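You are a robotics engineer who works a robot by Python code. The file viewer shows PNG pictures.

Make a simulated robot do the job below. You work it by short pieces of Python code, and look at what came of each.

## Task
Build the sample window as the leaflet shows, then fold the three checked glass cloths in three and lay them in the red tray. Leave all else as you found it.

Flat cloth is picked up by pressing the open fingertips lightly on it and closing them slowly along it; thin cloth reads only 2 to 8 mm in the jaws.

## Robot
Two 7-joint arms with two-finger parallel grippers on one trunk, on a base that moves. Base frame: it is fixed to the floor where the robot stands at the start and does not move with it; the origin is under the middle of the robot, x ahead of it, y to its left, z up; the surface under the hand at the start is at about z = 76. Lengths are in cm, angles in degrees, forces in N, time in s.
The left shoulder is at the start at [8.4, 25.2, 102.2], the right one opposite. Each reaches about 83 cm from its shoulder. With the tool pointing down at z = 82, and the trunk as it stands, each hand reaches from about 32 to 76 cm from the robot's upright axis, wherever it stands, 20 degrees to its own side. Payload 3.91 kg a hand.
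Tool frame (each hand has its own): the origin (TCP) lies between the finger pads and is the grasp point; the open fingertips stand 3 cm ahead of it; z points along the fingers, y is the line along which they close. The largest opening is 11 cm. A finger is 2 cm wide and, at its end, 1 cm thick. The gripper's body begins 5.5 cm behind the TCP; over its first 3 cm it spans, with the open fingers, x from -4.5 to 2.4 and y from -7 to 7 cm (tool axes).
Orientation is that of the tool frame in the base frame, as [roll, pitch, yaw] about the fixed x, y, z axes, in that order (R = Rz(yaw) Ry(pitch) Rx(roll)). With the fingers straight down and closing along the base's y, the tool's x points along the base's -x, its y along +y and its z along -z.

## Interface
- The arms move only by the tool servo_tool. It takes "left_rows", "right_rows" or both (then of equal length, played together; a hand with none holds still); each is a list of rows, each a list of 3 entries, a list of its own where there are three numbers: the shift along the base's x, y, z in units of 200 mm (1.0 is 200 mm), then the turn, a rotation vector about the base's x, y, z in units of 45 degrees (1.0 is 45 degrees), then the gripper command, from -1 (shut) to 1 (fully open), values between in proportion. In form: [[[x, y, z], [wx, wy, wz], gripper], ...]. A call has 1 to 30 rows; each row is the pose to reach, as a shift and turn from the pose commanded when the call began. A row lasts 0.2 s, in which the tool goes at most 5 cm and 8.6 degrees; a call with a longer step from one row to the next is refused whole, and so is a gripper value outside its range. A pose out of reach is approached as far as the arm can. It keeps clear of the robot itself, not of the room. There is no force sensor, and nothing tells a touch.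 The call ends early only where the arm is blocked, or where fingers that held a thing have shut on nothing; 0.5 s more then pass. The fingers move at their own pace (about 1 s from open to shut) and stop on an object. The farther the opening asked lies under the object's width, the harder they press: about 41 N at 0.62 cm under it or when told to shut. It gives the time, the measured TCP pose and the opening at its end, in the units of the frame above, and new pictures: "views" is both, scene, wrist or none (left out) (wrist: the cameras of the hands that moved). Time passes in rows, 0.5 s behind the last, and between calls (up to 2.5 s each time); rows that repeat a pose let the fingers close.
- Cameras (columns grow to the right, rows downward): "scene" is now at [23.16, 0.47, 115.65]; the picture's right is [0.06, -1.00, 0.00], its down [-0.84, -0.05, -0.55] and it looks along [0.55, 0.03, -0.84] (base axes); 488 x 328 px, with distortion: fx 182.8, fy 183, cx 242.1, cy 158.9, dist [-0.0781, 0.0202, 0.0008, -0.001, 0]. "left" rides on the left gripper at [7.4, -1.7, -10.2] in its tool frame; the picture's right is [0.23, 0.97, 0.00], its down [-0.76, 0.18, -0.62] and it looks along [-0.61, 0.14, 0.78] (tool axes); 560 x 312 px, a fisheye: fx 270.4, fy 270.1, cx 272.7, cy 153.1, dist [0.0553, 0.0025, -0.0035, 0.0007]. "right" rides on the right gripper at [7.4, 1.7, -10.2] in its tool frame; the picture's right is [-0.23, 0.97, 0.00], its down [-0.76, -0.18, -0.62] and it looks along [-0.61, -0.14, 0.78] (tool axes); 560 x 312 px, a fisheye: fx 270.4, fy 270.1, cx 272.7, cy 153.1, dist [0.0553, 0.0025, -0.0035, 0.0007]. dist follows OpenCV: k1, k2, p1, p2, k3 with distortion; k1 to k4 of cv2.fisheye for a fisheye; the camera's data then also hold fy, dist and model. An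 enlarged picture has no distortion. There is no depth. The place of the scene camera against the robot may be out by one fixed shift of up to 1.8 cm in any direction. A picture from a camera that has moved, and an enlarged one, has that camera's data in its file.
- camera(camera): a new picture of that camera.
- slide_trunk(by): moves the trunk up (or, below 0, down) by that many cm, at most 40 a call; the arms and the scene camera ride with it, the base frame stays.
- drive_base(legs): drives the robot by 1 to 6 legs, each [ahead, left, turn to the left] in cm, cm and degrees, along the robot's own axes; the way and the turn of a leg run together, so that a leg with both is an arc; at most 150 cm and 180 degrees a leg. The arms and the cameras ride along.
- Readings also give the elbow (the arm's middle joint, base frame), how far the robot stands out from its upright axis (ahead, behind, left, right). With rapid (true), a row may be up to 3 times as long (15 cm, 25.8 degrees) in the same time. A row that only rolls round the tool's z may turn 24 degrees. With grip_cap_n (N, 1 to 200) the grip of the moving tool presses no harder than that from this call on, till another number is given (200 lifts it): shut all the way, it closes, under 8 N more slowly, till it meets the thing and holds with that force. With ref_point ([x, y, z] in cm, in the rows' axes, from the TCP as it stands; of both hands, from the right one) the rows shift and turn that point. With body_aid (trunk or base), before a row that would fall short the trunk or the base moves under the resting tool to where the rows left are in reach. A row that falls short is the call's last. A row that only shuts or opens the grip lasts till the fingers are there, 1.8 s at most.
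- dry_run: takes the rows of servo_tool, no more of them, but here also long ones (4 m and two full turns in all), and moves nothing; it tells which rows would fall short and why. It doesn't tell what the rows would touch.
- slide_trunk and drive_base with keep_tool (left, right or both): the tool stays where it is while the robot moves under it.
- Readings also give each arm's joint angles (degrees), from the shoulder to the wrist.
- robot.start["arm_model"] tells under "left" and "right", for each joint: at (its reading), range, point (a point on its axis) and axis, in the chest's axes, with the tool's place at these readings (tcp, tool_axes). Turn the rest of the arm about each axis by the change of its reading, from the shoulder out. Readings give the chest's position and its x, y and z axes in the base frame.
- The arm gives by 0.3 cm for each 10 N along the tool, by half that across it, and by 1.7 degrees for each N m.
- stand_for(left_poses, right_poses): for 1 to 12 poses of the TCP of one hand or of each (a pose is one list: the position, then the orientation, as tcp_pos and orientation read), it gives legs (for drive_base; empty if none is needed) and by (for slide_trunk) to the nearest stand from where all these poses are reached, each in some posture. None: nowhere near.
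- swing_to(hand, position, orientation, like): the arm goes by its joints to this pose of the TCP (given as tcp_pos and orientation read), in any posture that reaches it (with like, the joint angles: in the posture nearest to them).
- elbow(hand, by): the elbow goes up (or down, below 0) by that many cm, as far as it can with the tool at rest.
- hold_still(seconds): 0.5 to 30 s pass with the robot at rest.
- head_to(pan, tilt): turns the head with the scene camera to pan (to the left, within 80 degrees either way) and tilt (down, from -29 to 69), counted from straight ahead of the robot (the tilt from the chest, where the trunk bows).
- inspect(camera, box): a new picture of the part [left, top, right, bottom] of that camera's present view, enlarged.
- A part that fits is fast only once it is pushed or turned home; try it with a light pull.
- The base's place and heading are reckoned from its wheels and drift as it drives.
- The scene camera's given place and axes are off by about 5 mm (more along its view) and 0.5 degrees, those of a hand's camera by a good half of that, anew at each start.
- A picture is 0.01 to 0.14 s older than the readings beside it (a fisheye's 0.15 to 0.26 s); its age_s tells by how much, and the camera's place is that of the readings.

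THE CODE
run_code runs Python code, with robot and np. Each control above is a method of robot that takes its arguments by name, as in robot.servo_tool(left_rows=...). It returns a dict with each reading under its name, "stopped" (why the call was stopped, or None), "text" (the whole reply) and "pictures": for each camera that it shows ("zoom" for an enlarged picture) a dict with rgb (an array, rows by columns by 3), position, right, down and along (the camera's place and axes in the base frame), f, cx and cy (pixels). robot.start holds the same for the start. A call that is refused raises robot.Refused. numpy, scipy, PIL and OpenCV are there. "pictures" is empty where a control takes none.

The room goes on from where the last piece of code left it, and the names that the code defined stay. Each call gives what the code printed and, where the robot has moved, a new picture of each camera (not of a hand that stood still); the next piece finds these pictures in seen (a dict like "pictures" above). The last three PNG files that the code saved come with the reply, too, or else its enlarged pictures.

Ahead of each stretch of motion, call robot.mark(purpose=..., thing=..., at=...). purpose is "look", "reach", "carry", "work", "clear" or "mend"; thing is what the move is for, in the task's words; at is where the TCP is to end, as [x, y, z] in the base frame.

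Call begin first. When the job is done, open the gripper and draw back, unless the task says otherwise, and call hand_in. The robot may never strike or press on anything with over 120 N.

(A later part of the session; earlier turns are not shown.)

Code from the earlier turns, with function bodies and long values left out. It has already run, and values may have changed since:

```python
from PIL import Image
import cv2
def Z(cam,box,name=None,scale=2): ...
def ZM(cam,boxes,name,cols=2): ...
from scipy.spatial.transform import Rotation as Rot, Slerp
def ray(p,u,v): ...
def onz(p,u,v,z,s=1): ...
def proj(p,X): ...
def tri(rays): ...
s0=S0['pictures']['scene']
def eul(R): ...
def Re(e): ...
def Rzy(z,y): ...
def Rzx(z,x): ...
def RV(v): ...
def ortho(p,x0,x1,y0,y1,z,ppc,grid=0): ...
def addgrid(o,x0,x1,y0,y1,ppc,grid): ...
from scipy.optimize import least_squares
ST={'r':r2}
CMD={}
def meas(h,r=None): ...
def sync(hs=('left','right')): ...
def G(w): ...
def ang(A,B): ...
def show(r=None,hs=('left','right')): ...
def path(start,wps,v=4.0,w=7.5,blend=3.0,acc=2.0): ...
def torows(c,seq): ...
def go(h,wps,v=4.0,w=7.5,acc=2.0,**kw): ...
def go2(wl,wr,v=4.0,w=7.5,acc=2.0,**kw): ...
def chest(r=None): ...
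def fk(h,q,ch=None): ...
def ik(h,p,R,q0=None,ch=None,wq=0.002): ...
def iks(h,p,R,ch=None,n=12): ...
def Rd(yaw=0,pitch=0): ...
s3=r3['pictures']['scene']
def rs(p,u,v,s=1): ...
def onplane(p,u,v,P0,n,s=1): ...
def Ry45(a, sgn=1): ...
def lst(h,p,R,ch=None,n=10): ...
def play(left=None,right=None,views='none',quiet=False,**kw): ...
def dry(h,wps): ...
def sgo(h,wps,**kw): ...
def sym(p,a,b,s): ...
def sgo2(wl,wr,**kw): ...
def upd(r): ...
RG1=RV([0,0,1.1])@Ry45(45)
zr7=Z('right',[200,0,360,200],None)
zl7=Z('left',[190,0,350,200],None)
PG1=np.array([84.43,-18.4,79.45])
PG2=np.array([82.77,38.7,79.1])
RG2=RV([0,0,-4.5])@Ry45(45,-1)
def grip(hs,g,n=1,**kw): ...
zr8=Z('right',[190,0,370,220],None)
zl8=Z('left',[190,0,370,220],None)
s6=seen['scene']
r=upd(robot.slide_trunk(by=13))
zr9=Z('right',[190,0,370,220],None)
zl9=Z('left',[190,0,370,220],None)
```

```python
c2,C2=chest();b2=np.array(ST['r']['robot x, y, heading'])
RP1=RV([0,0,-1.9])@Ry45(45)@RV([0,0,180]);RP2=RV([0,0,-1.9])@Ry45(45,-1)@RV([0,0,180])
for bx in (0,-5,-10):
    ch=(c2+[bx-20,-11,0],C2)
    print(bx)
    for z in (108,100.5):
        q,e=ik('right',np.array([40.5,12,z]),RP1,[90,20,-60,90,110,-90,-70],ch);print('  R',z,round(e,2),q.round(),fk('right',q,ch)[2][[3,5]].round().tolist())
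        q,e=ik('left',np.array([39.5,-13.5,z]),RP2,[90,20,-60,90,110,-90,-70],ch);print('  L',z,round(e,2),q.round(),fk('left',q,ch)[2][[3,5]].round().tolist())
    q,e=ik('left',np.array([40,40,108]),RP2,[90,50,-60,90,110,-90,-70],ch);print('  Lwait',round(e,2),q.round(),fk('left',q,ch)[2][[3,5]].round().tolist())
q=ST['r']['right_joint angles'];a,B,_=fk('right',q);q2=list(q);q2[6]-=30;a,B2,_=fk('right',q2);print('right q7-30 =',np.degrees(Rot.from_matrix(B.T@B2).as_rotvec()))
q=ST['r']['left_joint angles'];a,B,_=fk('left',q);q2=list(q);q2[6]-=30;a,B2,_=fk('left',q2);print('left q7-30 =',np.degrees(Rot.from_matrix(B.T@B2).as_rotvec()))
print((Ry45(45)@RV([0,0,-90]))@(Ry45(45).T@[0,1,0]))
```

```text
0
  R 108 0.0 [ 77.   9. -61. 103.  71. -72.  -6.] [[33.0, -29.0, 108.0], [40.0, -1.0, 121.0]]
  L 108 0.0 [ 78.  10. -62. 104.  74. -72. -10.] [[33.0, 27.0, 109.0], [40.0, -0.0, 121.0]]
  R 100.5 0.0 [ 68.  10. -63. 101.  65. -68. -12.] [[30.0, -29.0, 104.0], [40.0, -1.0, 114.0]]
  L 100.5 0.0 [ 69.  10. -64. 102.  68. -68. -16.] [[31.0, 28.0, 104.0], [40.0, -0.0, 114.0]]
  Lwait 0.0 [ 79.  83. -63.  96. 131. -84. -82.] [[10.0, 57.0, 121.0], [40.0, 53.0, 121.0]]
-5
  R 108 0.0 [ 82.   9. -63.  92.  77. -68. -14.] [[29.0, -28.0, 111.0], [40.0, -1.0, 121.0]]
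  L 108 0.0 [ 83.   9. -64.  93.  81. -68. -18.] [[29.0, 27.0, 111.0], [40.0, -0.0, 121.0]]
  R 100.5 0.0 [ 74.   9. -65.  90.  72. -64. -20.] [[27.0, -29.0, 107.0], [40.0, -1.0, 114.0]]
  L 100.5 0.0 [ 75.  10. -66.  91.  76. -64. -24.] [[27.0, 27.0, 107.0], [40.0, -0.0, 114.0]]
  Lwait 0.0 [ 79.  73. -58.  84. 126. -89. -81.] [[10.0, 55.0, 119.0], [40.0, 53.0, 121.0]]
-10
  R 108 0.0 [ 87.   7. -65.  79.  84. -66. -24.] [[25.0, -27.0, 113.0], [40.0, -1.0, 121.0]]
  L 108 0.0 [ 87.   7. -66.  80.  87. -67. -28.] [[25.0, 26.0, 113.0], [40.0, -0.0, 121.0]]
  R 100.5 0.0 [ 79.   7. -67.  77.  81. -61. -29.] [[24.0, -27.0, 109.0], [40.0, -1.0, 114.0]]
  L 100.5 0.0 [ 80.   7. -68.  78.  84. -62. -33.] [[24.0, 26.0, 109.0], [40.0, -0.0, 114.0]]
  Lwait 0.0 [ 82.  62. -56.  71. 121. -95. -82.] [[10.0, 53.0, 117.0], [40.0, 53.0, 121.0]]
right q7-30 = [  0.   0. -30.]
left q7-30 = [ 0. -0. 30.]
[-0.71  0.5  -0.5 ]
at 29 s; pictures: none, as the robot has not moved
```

```python
robot.mark(purpose='carry',thing='both uprights',at=[58,-31,111])
r=upd(robot.drive_base(legs=[[-25,-11,0]]));print(r['text'])
s10=r['pictures']['scene']
zs=Z('scene',[170,190,320,290],'a.png',3)
```

```text
clock: 31.1
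left_tcp_pos: [56.85, 29.54, 111.19]
left_orientation: [-179.8, -45.0, -94.8]
left_width: 2.77
left_joint angles: [102.4, 33.4, -75.5, 34.4, 123.2, -97.0, 90.8]
left_elbow: [27.29, 40.2, 122.18]
right_tcp_pos: [57.89, -31.56, 111.45]
right_orientation: [179.7, -44.9, 91.3]
right_width: 2.77
right_joint angles: [94.3, 27.5, -38.6, 32.3, 90.9, -104.5, 95.3]
right_elbow: [28.2, -39.9, 119.5]
trunk travel left (down, up): [-48.1, 3.3]
robot x, y, heading: [-5.24, -0.8, 0.1]
stands out: [69.0, 28.0, 51.0, 51.0]
chest position: [-4.07, -0.94, 123.31]
chest axes: [[0.9663, -0.0005, -0.2573], [0.0005, 1.0, 0.0003], [0.2573, -0.0004, 0.9663]]
head pan, tilt: [0.0, 44.9]
at 31 s; pictures: scene, right, left, a.png
```

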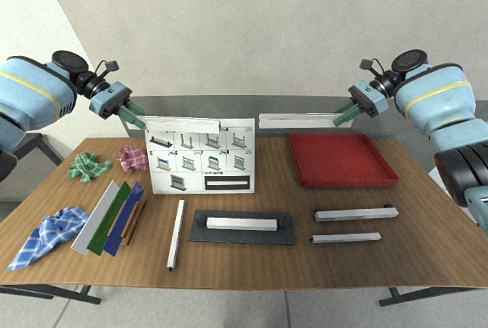

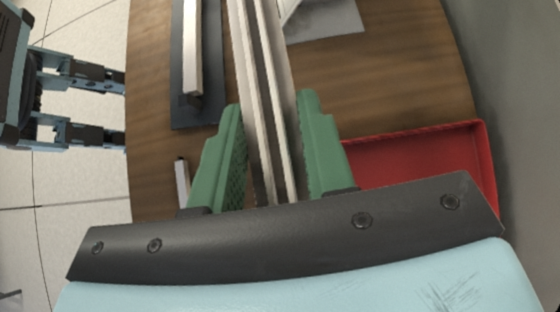

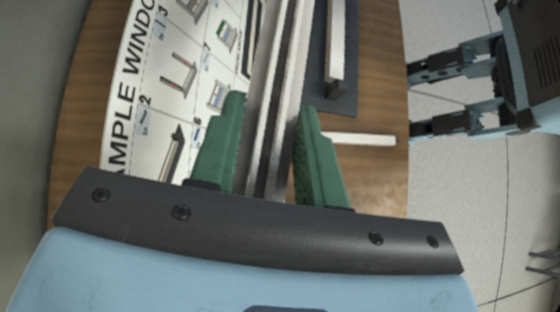

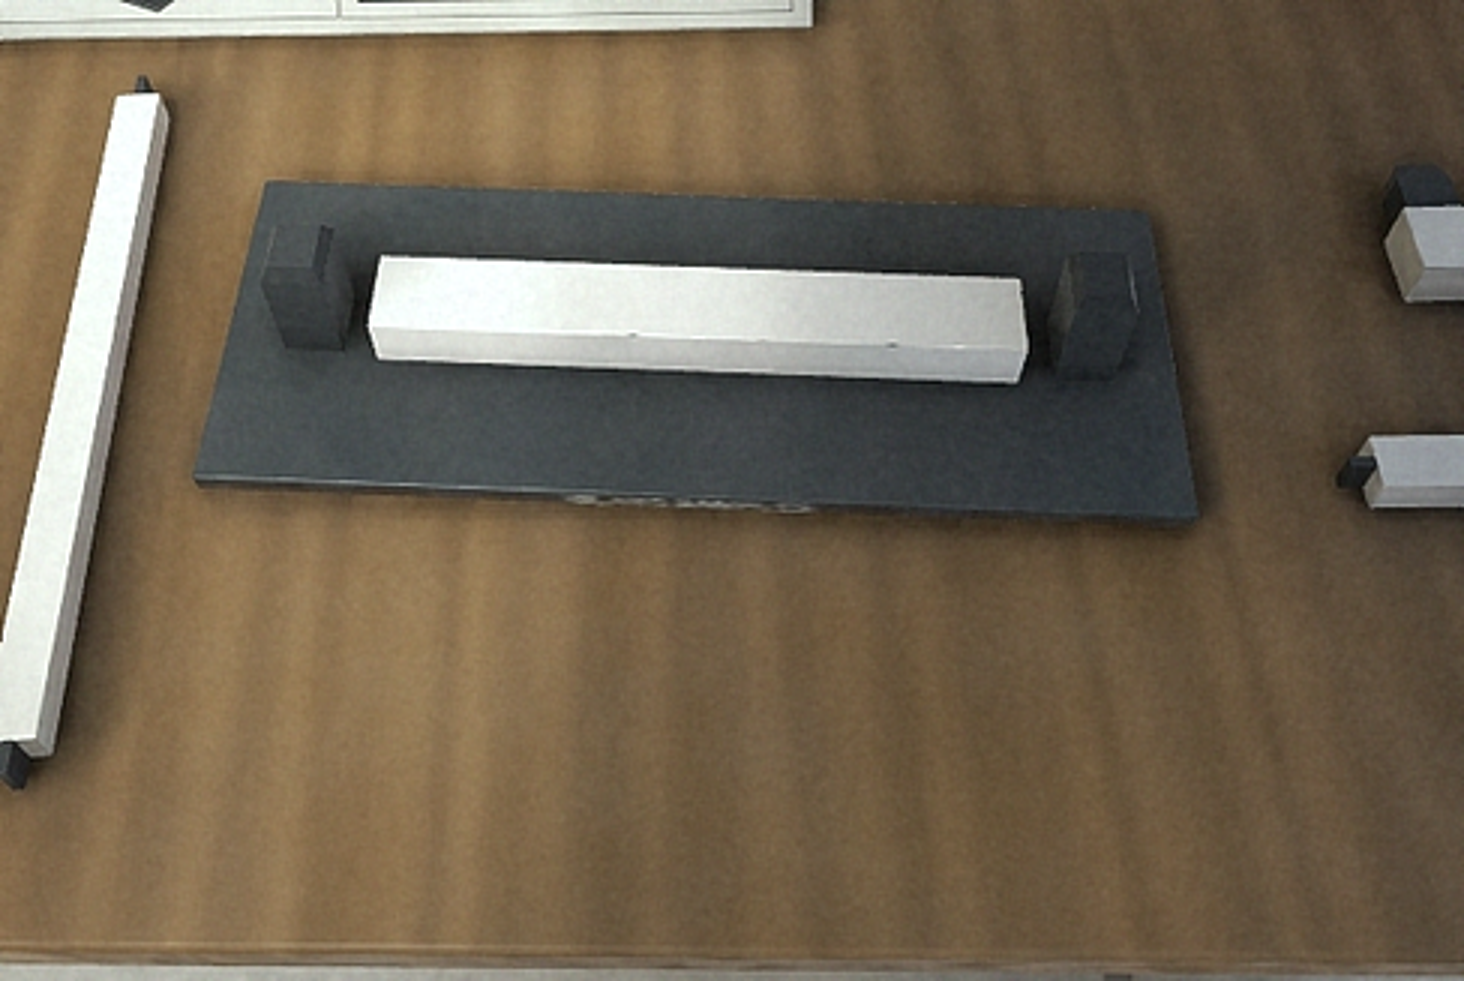

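```python
def gam(rgb,g=0.6): return (255*(rgb/255.)**g).astype(np.uint8)
def save(p,name,s=2,g=1):
    im=Image.fromarray(gam(p['rgb'],g) if g!=1 else p['rgb']);im.resize((int(im.width*s),int(im.height*s)),Image.BICUBIC).save(name)
def ZA(cam,X,half=None,rad=None):
    """zoom around a 3D point; rad in cm"""
    p=robot.camera(camera=cam)['pictures'][cam];u,v=proj(p,X)[0];H,W=p['rgb'].shape[:2]
    if half is None: half=p['f']*rad/np.linalg.norm(np.array(X)-p['position'])
    hx=half*(1.49 if cam=='scene' else 1);hy=half
    b=[u-hx,v-hy,u+hx,v+hy];b=[int(round(np.clip(x,0,m))) for x,m in zip(b,[W,H,W,H])]
    return robot.inspect(camera=cam,box=b)['pictures']['zoom']
zsL=Z('scene',[185,203,245,246]);zsR=Z('scene',[240,205,302,248])
zR=Z('right',[160,60,230,135]);zL=Z('left',[305,50,370,120])
Image.fromarray(np.vstack([cv2.resize(gam(z['rgb']),None,fx=2,fy=2,interpolation=cv2.INTER_CUBIC) for z in (zsL,zsR)])).save('a.png')
save(zR,'b.png',2,.6);save(zL,'c.png',2,.6);print(zsL['rgb'].shape,zsR['rgb'].shape,zR['rgb'].shape)
```

```text
(327, 488, 3) (327, 488, 3) (560, 560, 3)
at 31 s; pictures: a.png, b.png, c.png
```

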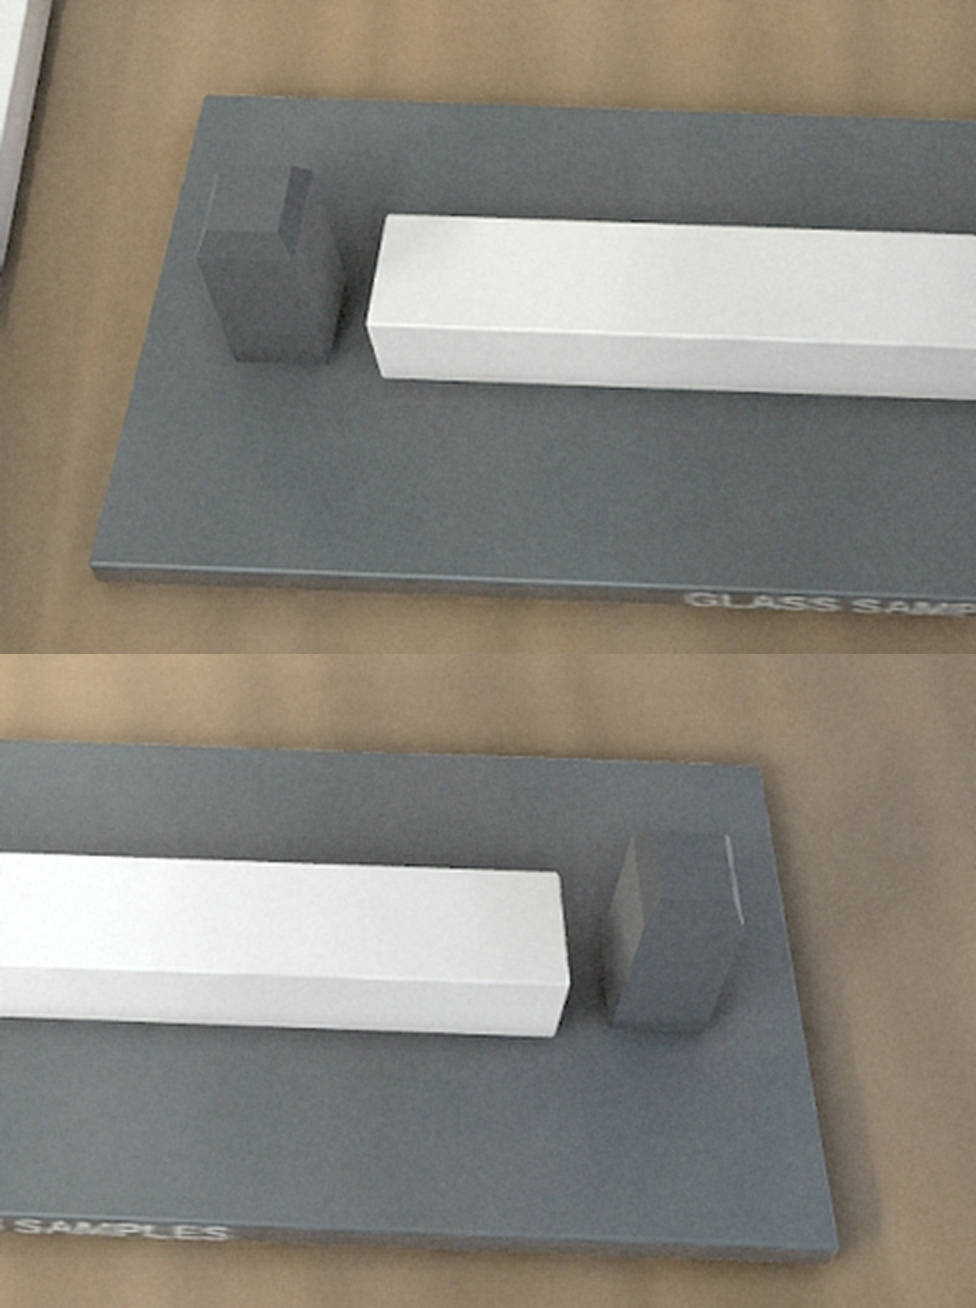

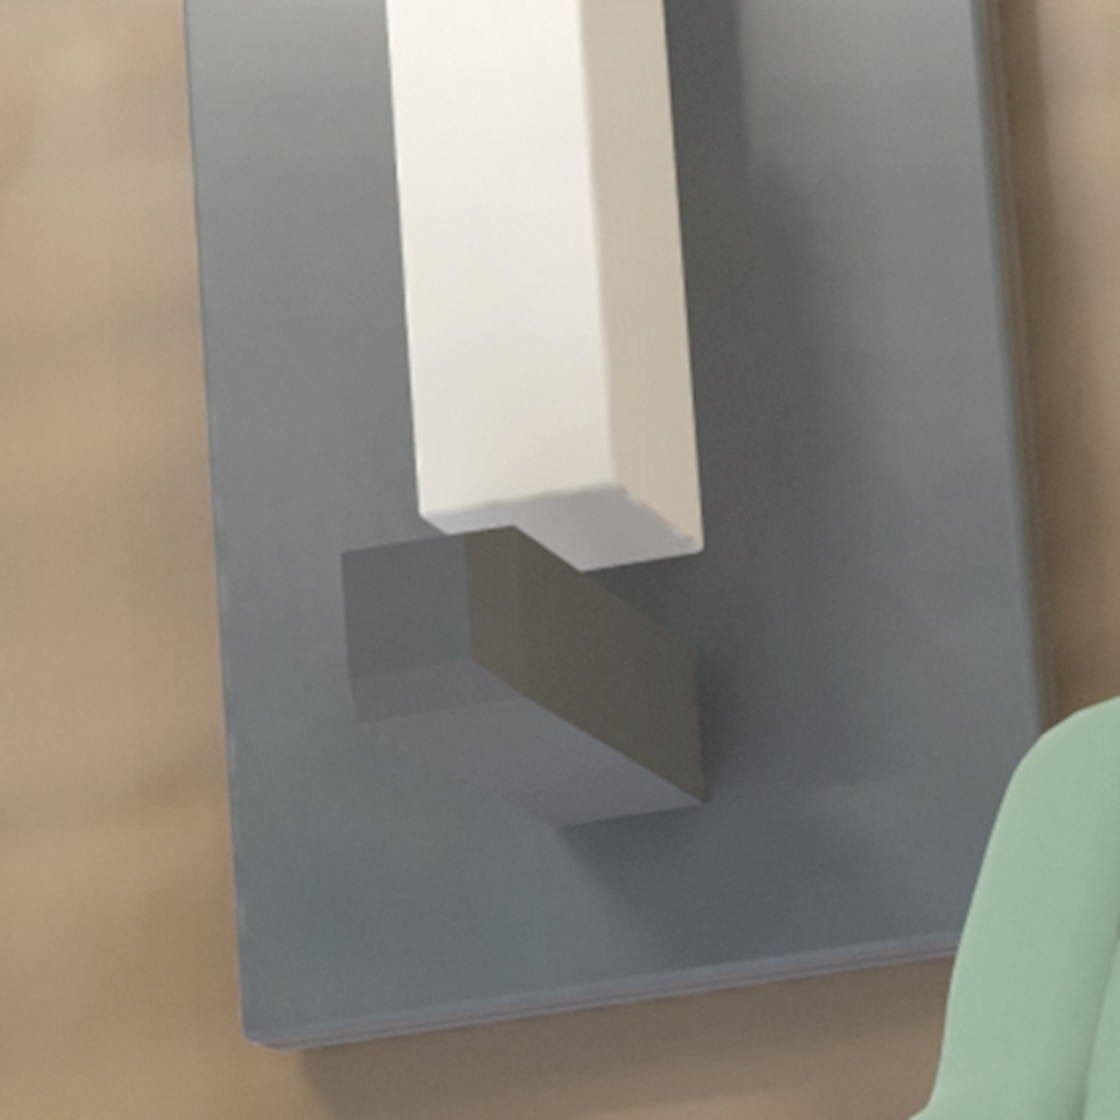

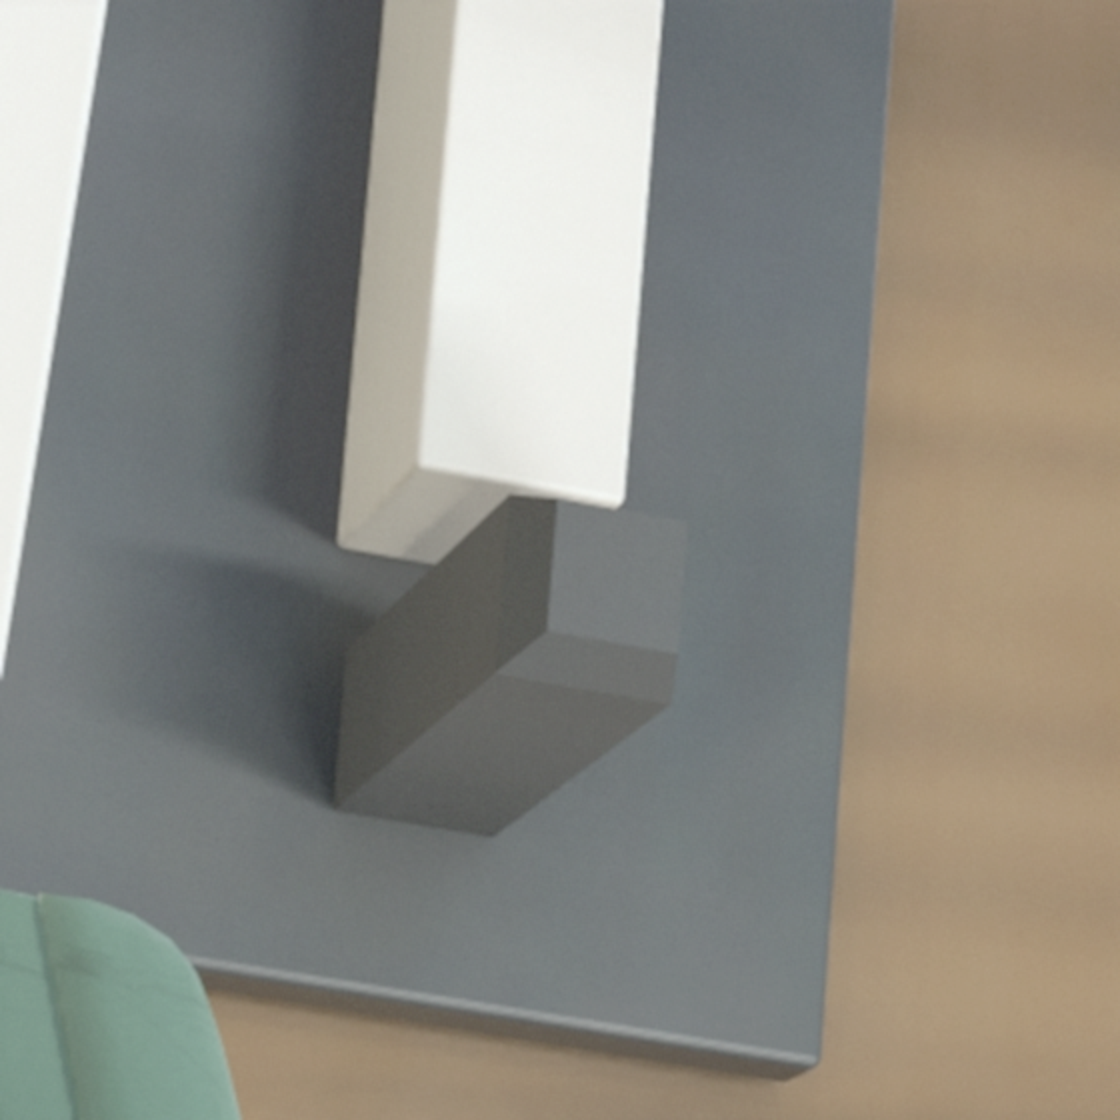

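```python
def adj(p,t,w):
    q=dict(p);R=RV(w);q['position']=np.array(p['position'])+t
    for k in ('right','down','along'): q[k]=R@np.array(p[k])
    return q
names='cx cy cz yaw pa pb sa sb sh pc pw h1 h2 tw'.split()
x0=np.array([40.3,-1,76.8,-1.9,6,18,1.4,11.9,2.8,14.3,1.1,4,5,.8])
def bpt(m,kind,sa,sb,side=0):
    d=dict(zip(names,m))
    l={'plate':(sa*d['pa'],sb*d['pb'],0),'st':(sa*d['sa'],sb*d['sb'],d['sh']),'sb':(sa*d['sa'],sb*d['sb'],0),
       'pt':(sa*d['tw'],side*d['pc']+sb*d['tw'],d['h2']),'ps':(sa*d['pw'],side*d['pc']+sb*d['pw'],d['h1']),'pb':(sa*d['pw'],side*d['pc']+sb*d['pw'],0)}[kind]
    return m[:3]+RV([0,0,d['yaw']])@np.array(l)
OB=[]
def ob(p,c,lst,dv=0):
    for k,uv in lst: OB.append((p,c,k,(np.array(uv,float)-[0,dv]+.5)/2-.5))
ob(zsL,0,[(('plate',1,1),(206,96)),(('plate',-1,1),(91,566)),(('st',1,1),(386,214)),(('st',-1,1),(366,324)),(('sb',-1,1),(384,377)),(('pt',1,-1,1),(294,166)),(('pt',-1,-1,1),(277,232)),(('pt',-1,1,1),(205,231)),(('ps',1,-1,1),(311,170)),(('ps',-1,-1,1),(294,259)),(('ps',-1,1,1),(197,258)),(('pb',-1,1,1),(236,360)),(('pb',-1,-1,1),(329,362))])
ob(zsR,0,[(('plate',1,-1),(761,767)),(('plate',-1,-1),(837,1250)),(('st',1,-1),(559,872)),(('st',-1,-1),(571,985)),(('sb',-1,-1),(555,1036)),(('pb',-1,1,-1),(613,1028)),(('pb',-1,-1,-1),(704,1031)),(('ps',-1,-1,-1),(743,925))],654)
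ob(zR,1,[(('pt',-1,1,-1),(342,552)),(('pt',1,1,-1),(464,535)),(('pt',1,-1,-1),(470,658)),(('pt',-1,-1,-1),(349,678)),(('ps',1,1,-1),(513,527)),(('ps',1,-1,-1),(523,695)),(('ps',-1,-1,-1),(359,722)),(('pb',1,-1,-1),(706,802)),(('pb',-1,-1,-1),(563,826)),(('st',-1,-1),(420,515)),(('st',1,-1),(612,484)),(('sb',1,-1),(703,550)),(('plate',-1,-1),(244,1036))])
ob(zL,2,[(('pt',1,1,1),(548,630)),(('pt',-1,1,1),(678,654)),(('pt',-1,-1,1),(687,522)),(('ps',1,1,1),(498,672)),(('ps',-1,1,1),(672,703)),(('pb',1,1,1),(333,807)),(('pb',-1,1,1),(495,836)),(('st',1,1),(420,466)),(('st',-1,1),(624,506)),(('sb',1,1),(338,545)),(('plate',-1,1),(819,1060))])
def res(x):
    m=x[:14];c=x[14:].reshape(3,6);o=[]
    for p,k,key,uv in OB: o+=list((proj(adj(p,c[k,:3],c[k,3:]),bpt(m,*key))[0]-uv)/1.0)
    o+=list(c[0,:3]/1.)+list(c[0,3:]/.4)+list(c[1:,:3].ravel()/.35)+list(c[1:,3:].ravel()/.3)+[(m[2]-76.8)/.4]
    return np.array(o)
s=least_squares(res,np.r_[x0,np.zeros(18)]);BM=s.x[:14];CO=s.x[14:].reshape(3,6)
print(dict(zip(names,BM.round(2))));print(CO);print(np.abs(s.fun[:2*len(OB)]).max(),s.fun[:2*len(OB)].std())
```

```text
{'cx': np.float64(39.88), 'cy': np.float64(-1.61), 'cz': np.float64(76.38), 'yaw': np.float64(-2.09), 'pa': np.float64(6.04), 'pb': np.float64(18.21), 'sa': np.float64(1.38), 'sb': np.float64(12.24), 'sh': np.float64(2.86), 'pc': np.float64(14.74), 'pw': np.float64(1.11), 'h1': np.float64(5.43), 'h2': np.float64(6.17), 'tw': np.float64(0.81)}
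[[ 0.38 -0.97  0.04  0.1  -0.18  0.11]
 [ 0.09  0.27 -0.29 -0.1   0.12 -0.07]
 [-0.14 -0.15  0.61 -0.27  0.39 -0.17]]
2.776661282261898 0.729574791147231
at 31 s; pictures: none, as the robot has not moved
```

```python
YW=-2.09;RW=RV([0,0,YW]);aW=RW[:,0];bW=RW[:,1];EZ=np.array([0,0,1.])
BC=np.array([39.88,-1.61,76.6]);POST={1:BC+14.7*bW,-1:BC-14.7*bW}
RP1=RW@Ry45(45)@RV([0,0,180]);RP2=RW@Ry45(45,-1)@RV([0,0,180])
# upright ends in the tool frame
UB={'right':RP1.T@(1.75*bW-23.7*EZ),'left':RP2.T@(-2.0*bW-23.7*EZ)}
UT={'right':RP1.T@(1.75*bW+3.8*EZ),'left':RP2.T@(-2.0*bW+3.8*EZ)}
pR0,RR0=meas('right');pL0,RL0=meas('left')
hovR=POST[1]+[0,0,8.2]-RP1@UB['right']
wr=[([53,-22,112],RW@Ry45(45)@RV([0,0,-60])),([46,-7,112],RW@Ry45(45)@RV([0,0,-120])),(hovR+[0,-3,2.5],RW@Ry45(45)@RV([0,0,-172])),(hovR,RP1)]
RLv=RV([20,0,0])@RP2
wl=[([53,35,113],RV([7,0,0])@RW@Ry45(45,-1)@RV([0,0,60])),([51,37,113],RV([14,0,0])@RW@Ry45(45,-1)@RV([0,0,120])),([50,37,113],RLv)]
sr=path(CMD['right'],wr);sl=path(CMD['left'],wl);N=max(len(sr),len(sl));print(len(sr),len(sl))
for i in range(0,N,2):
    a=sr[min(i,len(sr)-1)];b=sl[min(i,len(sl)-1)]
    A=np.linspace(a[0]+a[1]@UT['right'],a[0]+a[1]@UB['right'],12);B=np.linspace(b[0]+b[1]@UT['left'],b[0]+b[1]@UB['left'],12)
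    print(i,A[-1].round(),B[-1].round(),np.linalg.norm(A[:,None]-B[None],axis=2).min().round(1))
print(dry('right',wr),dry('left',wl))
```

```text
26 26
0 [ 57.  -8. 110.] [ 54.   6. 109.] 14.0
2 [ 52.  -6. 109.] [ 50.   8. 109.] 14.2
4 [ 48.  -4. 108.] [ 46.  11. 107.] 15.6
6 [ 43.  -4. 107.] [ 42.  15. 105.] 18.3
8 [ 40.  -3. 104.] [ 39.  19. 103.] 21.7
10 [ 37.  -2. 102.] [ 37.  22. 101.] 24.6
12 [34. -1. 99.] [36. 27. 98.] 27.9
14 [33. -0. 96.] [36. 31. 96.] 31.3
16 [33.  1. 94.] [37. 35. 94.] 34.2
18 [34.  3. 91.] [40. 38. 92.] 35.7
20 [35.  5. 89.] [43. 41. 91.] 32.0
22 [37.  9. 88.] [46. 42. 90.] 27.6
24 [40. 12. 85.] [49. 43. 90.] 23.7
True True
at 31 s; pictures: scene
```

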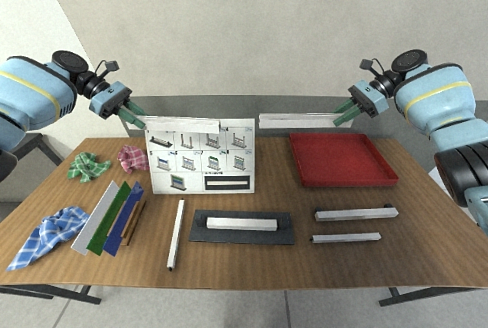

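```python
robot.mark(purpose='carry',thing='first upright to the left post',at=list(hovR))
go2(wl,wr)
X=POST[1]+[0,0,6]
za=ZA('scene',X,half=16);zb=ZA('left',X,half=36)
save(za,'a.png',2.5,.6);save(zb,'b.png',2,.6)
```

```text
left [ 50.1   36.98 112.9 ] [-179.    25.1   88.7] w 2.77 err [ 0.1  -0.02 -0.1 ] [-0.08  0.19  0.24] q [100.0, 51.0, -66.2, 65.5, 103.9, -101.5, -73.1] elb [21.01, 48.41, 121.9]
right [ 40.4   11.33 108.47] [179.9  45.  -92.3] w 2.77 err [ 0.05 -0.   -0.03] [ 0.    0.07 -0.14] q [76.3, 5.8, -54.9, 93.2, 71.8, -76.1, -16.0] elb [27.99, -27.09, 108.21]
at 37 s; pictures: scene, right, left, a.png, b.png
```

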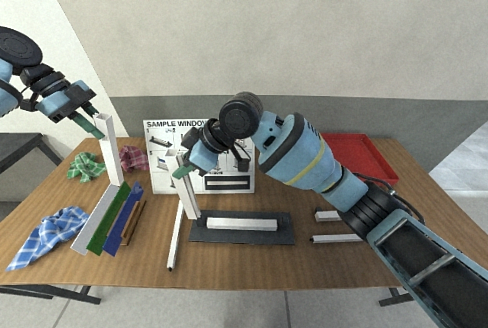

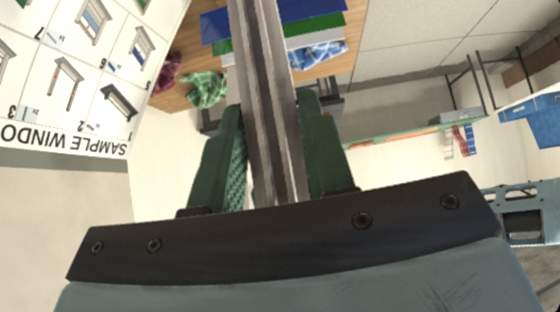

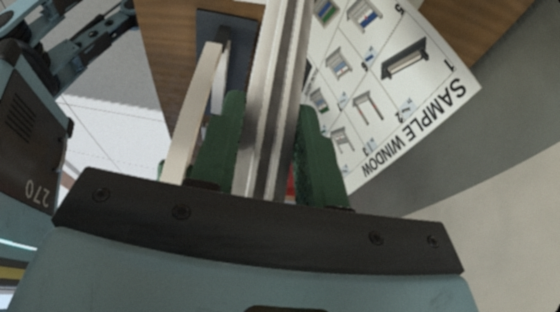

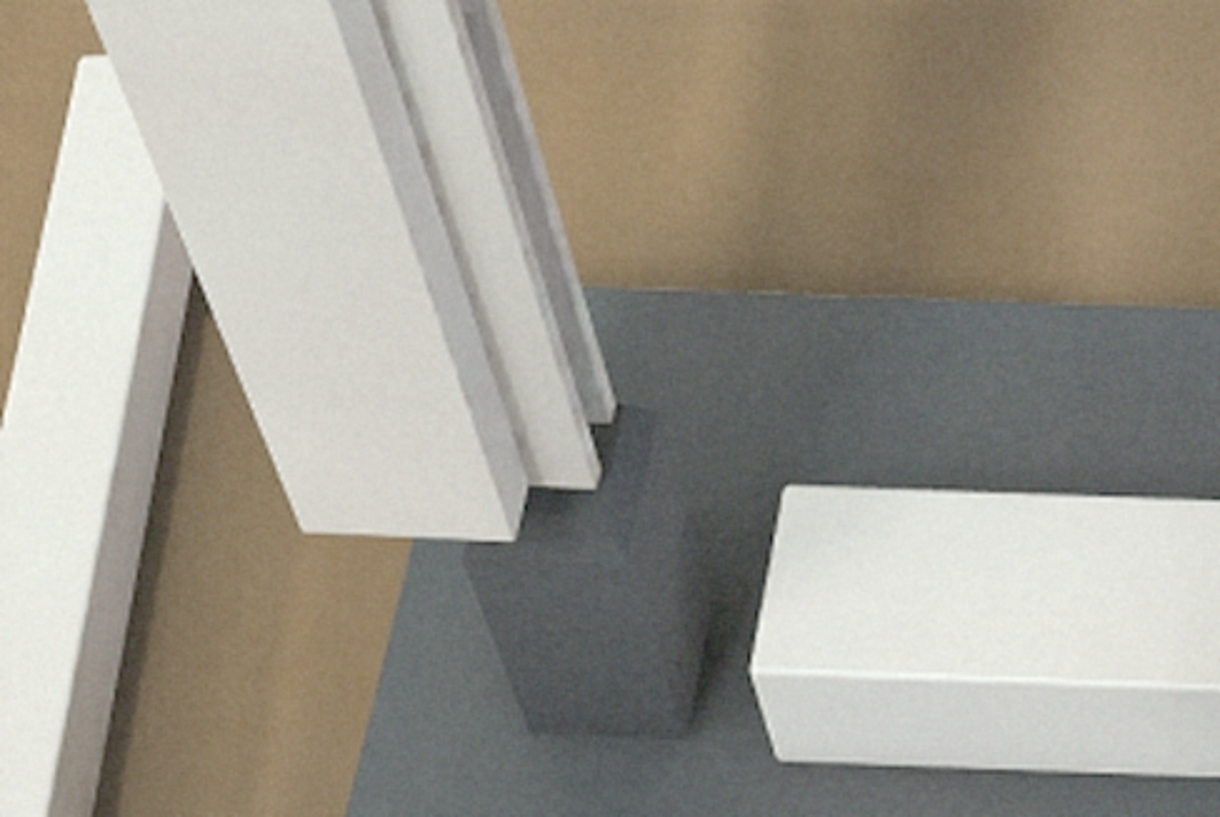

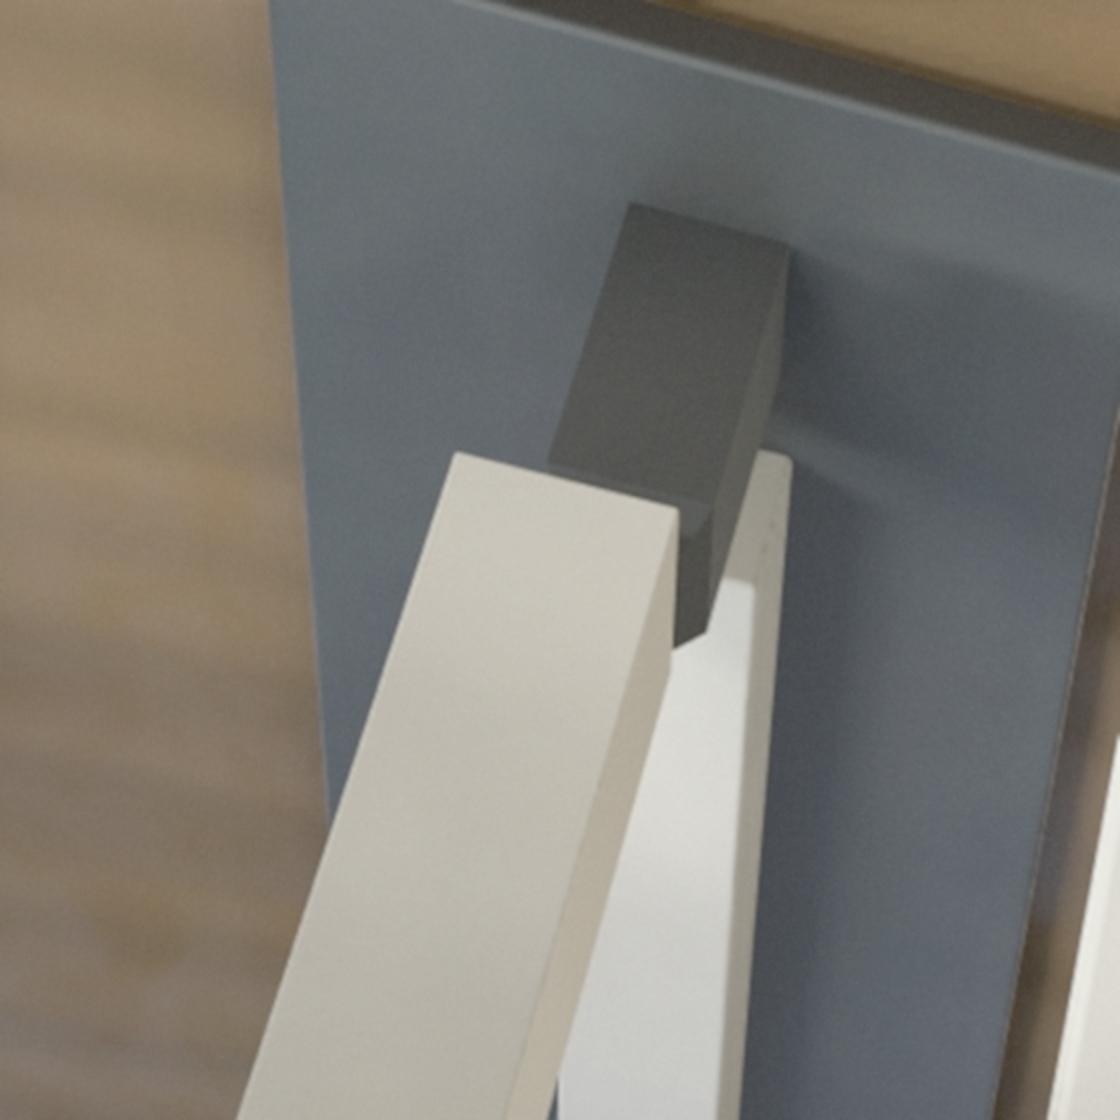

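```python
zc=Z('scene',[152,142,206,178]);zd=Z('left',[150,70,250,190])
save(zc,'a.png',2.5,1);save(zd,'b.png',2,.8)
```

```text
at 37 s; pictures: a.png, b.png
```

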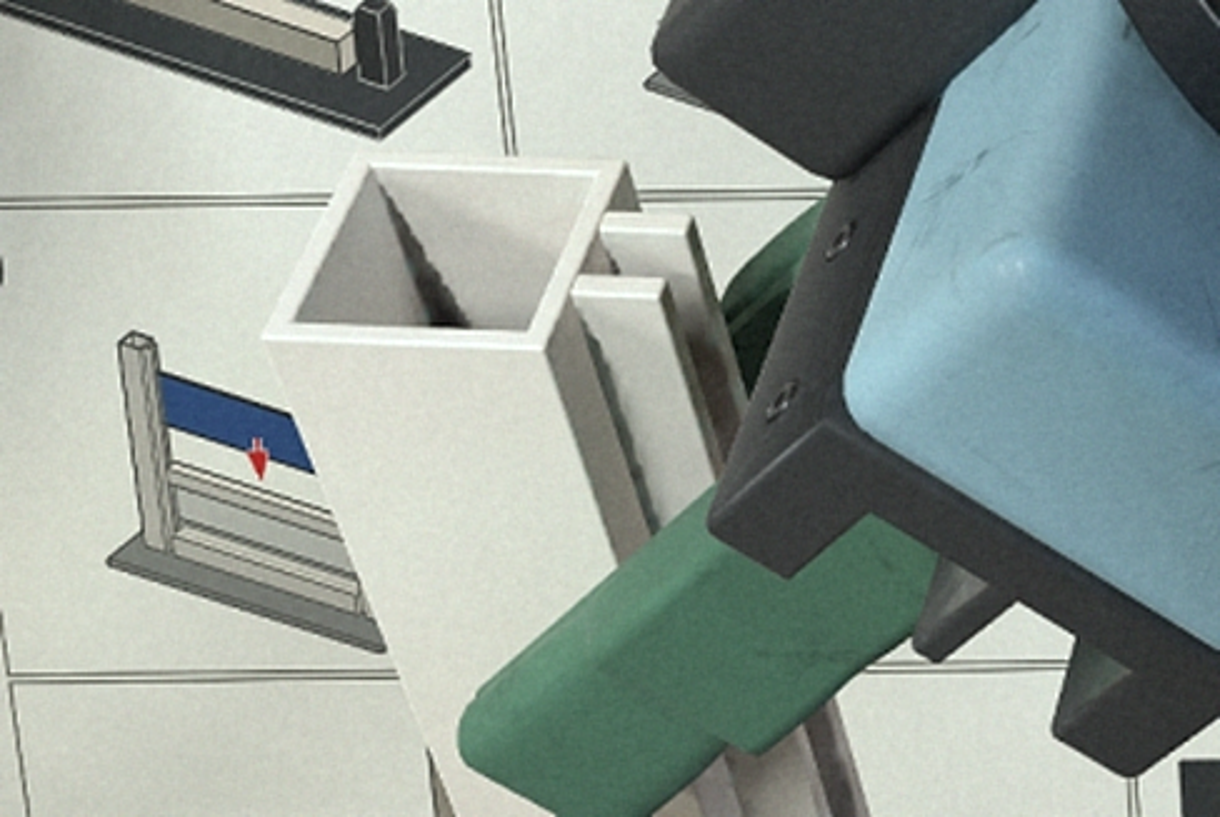

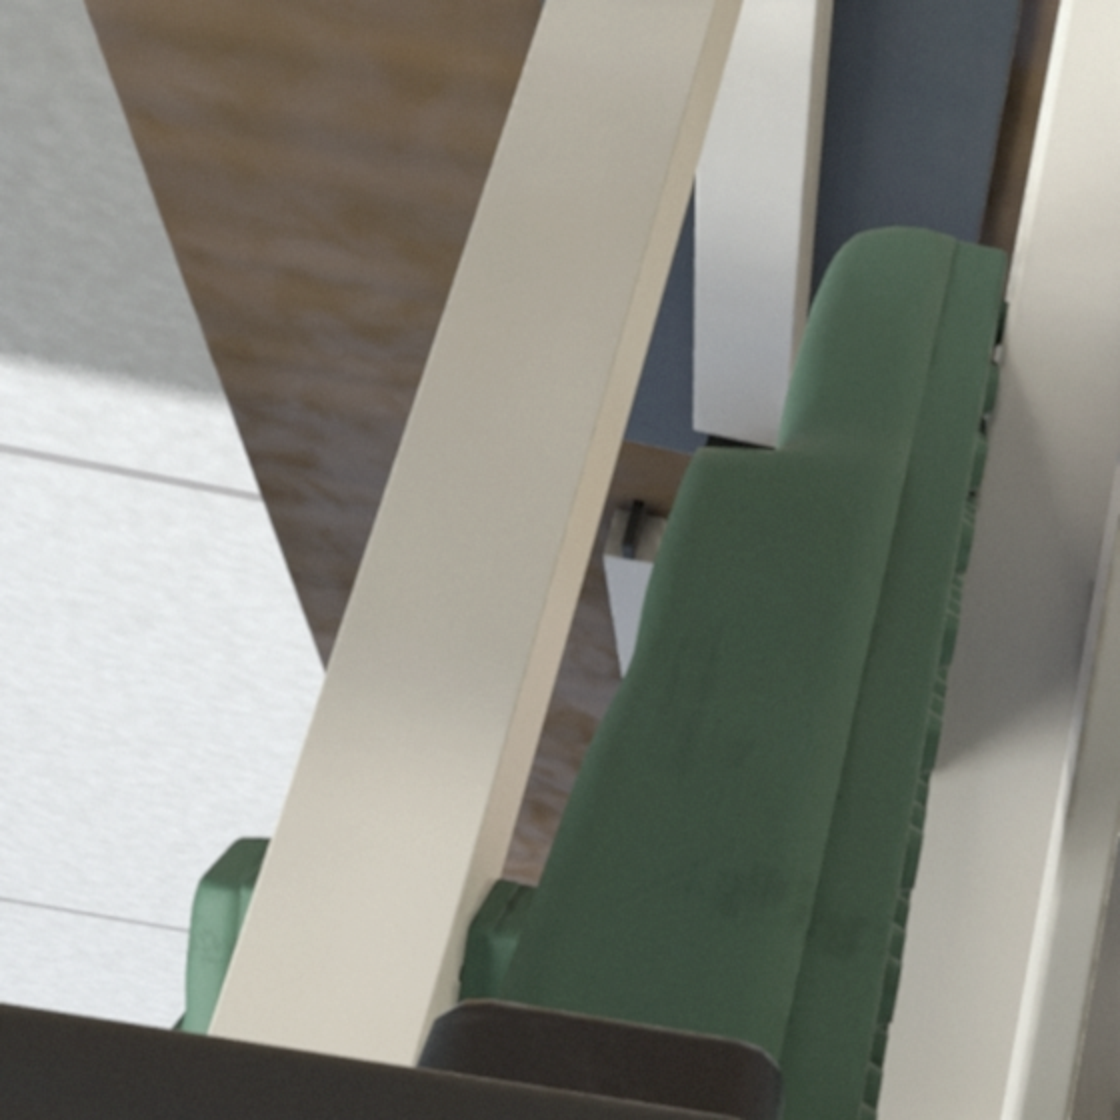

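```python
BM[2]=76.6
def px(uv,s): return (np.array(uv,float)+.5)/s-.5
def lineres(p,A,B,uv):
    a,b=proj(p,[A,B]);d=(b-a)/np.linalg.norm(b-a);return (uv-a)[0]*d[1]-(uv-a)[1]*d[0]
def fitup(side,base_obs,pt_obs,ln_obs,B0,ncam=2,L0=27.5,sL=.5,prior=None,sc0=None):
    """upright-local: a back(+)/front(-), o outward(+)/inward(-), t 0 bottom/1 top"""
    def P(x,a,o,t): return x[:3]+RV(x[3:6])@(a*aW+o*side*bW+t*x[6]*EZ)
    def f(x):
        c=x[7:].reshape(ncam,6);o=[]
        for p,k,key,uv in base_obs: o+=list(proj(adj(p,c[k,:3],c[k,3:]),bpt(BM,*key))[0]-uv)
        for p,k,key,uv in pt_obs: o+=list(proj(adj(p,c[k,:3],c[k,3:]),P(x,*key))[0]-uv)
        for p,k,key,uv in ln_obs: o.append(lineres(adj(p,c[k,:3],c[k,3:]),P(x,*key,0),P(x,*key,1),uv))
        o+=list((c[0,:3]-CO[0,:3]-[0,0,.22])/.15)+list((c[0,3:]-CO[0,3:])/.15)+list(c[1:,:3].ravel()/.35)+list(c[1:,3:].ravel()/.3)+[(x[6]-L0)/sL]
        return np.array(o)
    s=least_squares(f,np.r_[B0,0,0,0,L0,np.zeros(6*ncam)]);x=s.x
    cov=np.sqrt(np.diag(np.linalg.inv(s.jac.T@s.jac)))
    rel=RW.T@(x[:3]-POST[side])
    print('bottom rel post (a,b,z)',rel,'rot',x[3:6],'L',round(x[6],2),'sd',cov[:7]);print('cams',x[7:].reshape(ncam,6).tolist().__class__(np.round(x[7:],2)),'max res',np.abs(s.fun).max().round(1))
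    return x,P,s
bo=[(za,0,k,px(uv,2.5)) for k,uv in [(('pb',-1,1,1),(531,733)),(('pb',-1,-1,1),(689,738)),(('st',1,1),(783,486)),(('st',-1,1),(750,667)),(('sb',-1,1),(777,759))]]
bo+=[(zb,1,k,px(uv,2)) for k,uv in [(('pb',-1,1,1),(631,202)),(('pb',1,1,1),(790,245)),(('ps',-1,1,1),(548,463)),(('ps',1,1,1),(712,505)),(('ps',1,-1,1),(706,632)),(('sb',1,1),(792,458))]]
bo+=[(zd,1,('st',-1,-1),px((694,429),2))]
po=[(za,0,(-1.4,1.4,0),px((303,531),2.5)),(za,0,(-1.4,-1.4,0),px((515,541),2.5)),(zb,1,(-1.4,1.4,0),px((456,451),2)),(zb,1,(1.4,1.4,0),px((679,510),2))]
po+=[(zc,0,k,px(uv,2.5)) for k,uv in [((-1.4,1.4,1),(264,338)),((-1.4,-1.4,1),(544,349)),((1.4,-1.4,1),(626,161)),((1.4,1.4,1),(362,153))]]
lo=[(zd,1,(-1.4,1.4),px((543,0),2)),(zd,1,(-1.4,1.4),px((208,1033),2)),(zd,1,(1.4,1.4),px((713,0),2)),(zd,1,(1.4,1.4),px((440,985),2))]
x,P,s=fitup(1,bo,po,lo,POST[1]+[0,0,8]);print(s.fun.round(1))
zc2=adj(zc,x[7:10],x[10:13]);T=P(x,0,0,1)
for uv in [(292,321),(527,330),(596,175),(371,165),(661,296),(667,279),(686,233),(692,215)]: print((RV(x[3:6])@RW).T@(onplane(zc2,*uv,T,RV(x[3:6])@EZ,2.5)-T))
```

```text
bottom rel post (a,b,z) [-0.45  1.34  7.35] rot [ 0.64  0.53 -0.44] L 28.22 sd [0.02 0.03 0.03 0.16 0.17 0.35 0.11]
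cams [np.float64(0.32), np.float64(-0.93), np.float64(0.23), np.float64(0.06), np.float64(-0.21), np.float64(0.12), np.float64(0.06), np.float64(0.49), np.float64(0.72), np.float64(-0.09), np.float64(0.37), np.float64(0.04)] max res 2.1
[ 0.8 -0.5 -1.4 -0.2  0.7 -0.9  0.1  0.8  0.4  0.2  1.3 -0.6 -0.2 -0.9
 -0.4  0.5 -0.   0.9 -0.8  0.4 -0.2 -1.8 -0.3  2.   0.   0.2 -0.5  0.3
  0.1  0.5 -1.6 -0.6  0.1 -0.3 -0.2 -0.2  0.3  0.8 -0.5 -0.1 -2.  -0.8
 -1.5  1.5 -0.4  0.3 -0.2 -0.3 -0.2  0.1  0.2  1.4  2.1 -0.3  1.2  0.1
  1.4]
[-1.15  1.21  0.  ]
[-1.15 -1.15  0.  ]
[ 1.2  -1.14 -0.  ]
[ 1.22  1.23 -0.  ]
[-0.58 -2.33 -0.  ]
[-0.33 -2.32  0.  ]
[ 0.36 -2.32 -0.  ]
[ 0.64 -2.3  -0.  ]
at 37 s; pictures: none, as the robot has not moved
```

```python
def corr(h,B,rot,Bnew):
    """pose that puts held point B (with tilt rot) at Bnew, untilted"""
    p,R=meas(h);D=RV(rot).T
    return Bnew+D@(p-B)+(CMD[h][0]-p),D@CMD[h][1]
pn,Rn=corr('right',x[:3],x[3:6],POST[1]+[0,0,6.6]);print(pn-CMD['right'][0])
robot.mark(purpose='carry',thing='first upright onto the left post',at=list(pn))
go('right',[(pn,Rn)],v=1.5)
za=ZA('scene',X,half=16);zb=ZA('left',X,half=36)
save(za,'a.png',2.5,.6);save(zb,'b.png',2,.6)
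```

```text
[ 0.19 -1.08 -0.72]
right [ 40.56  10.31 107.74] [-179.4   44.3  -91.3] w 2.77 err [ 0.01  0.06 -0.04] [-0.07  0.12 -0.07] q [75.7, 7.3, -55.0, 94.0, 72.1, -76.4, -17.4] elb [27.8, -27.91, 107.91]
at 38 s; pictures: scene, right, a.png, b.png
```

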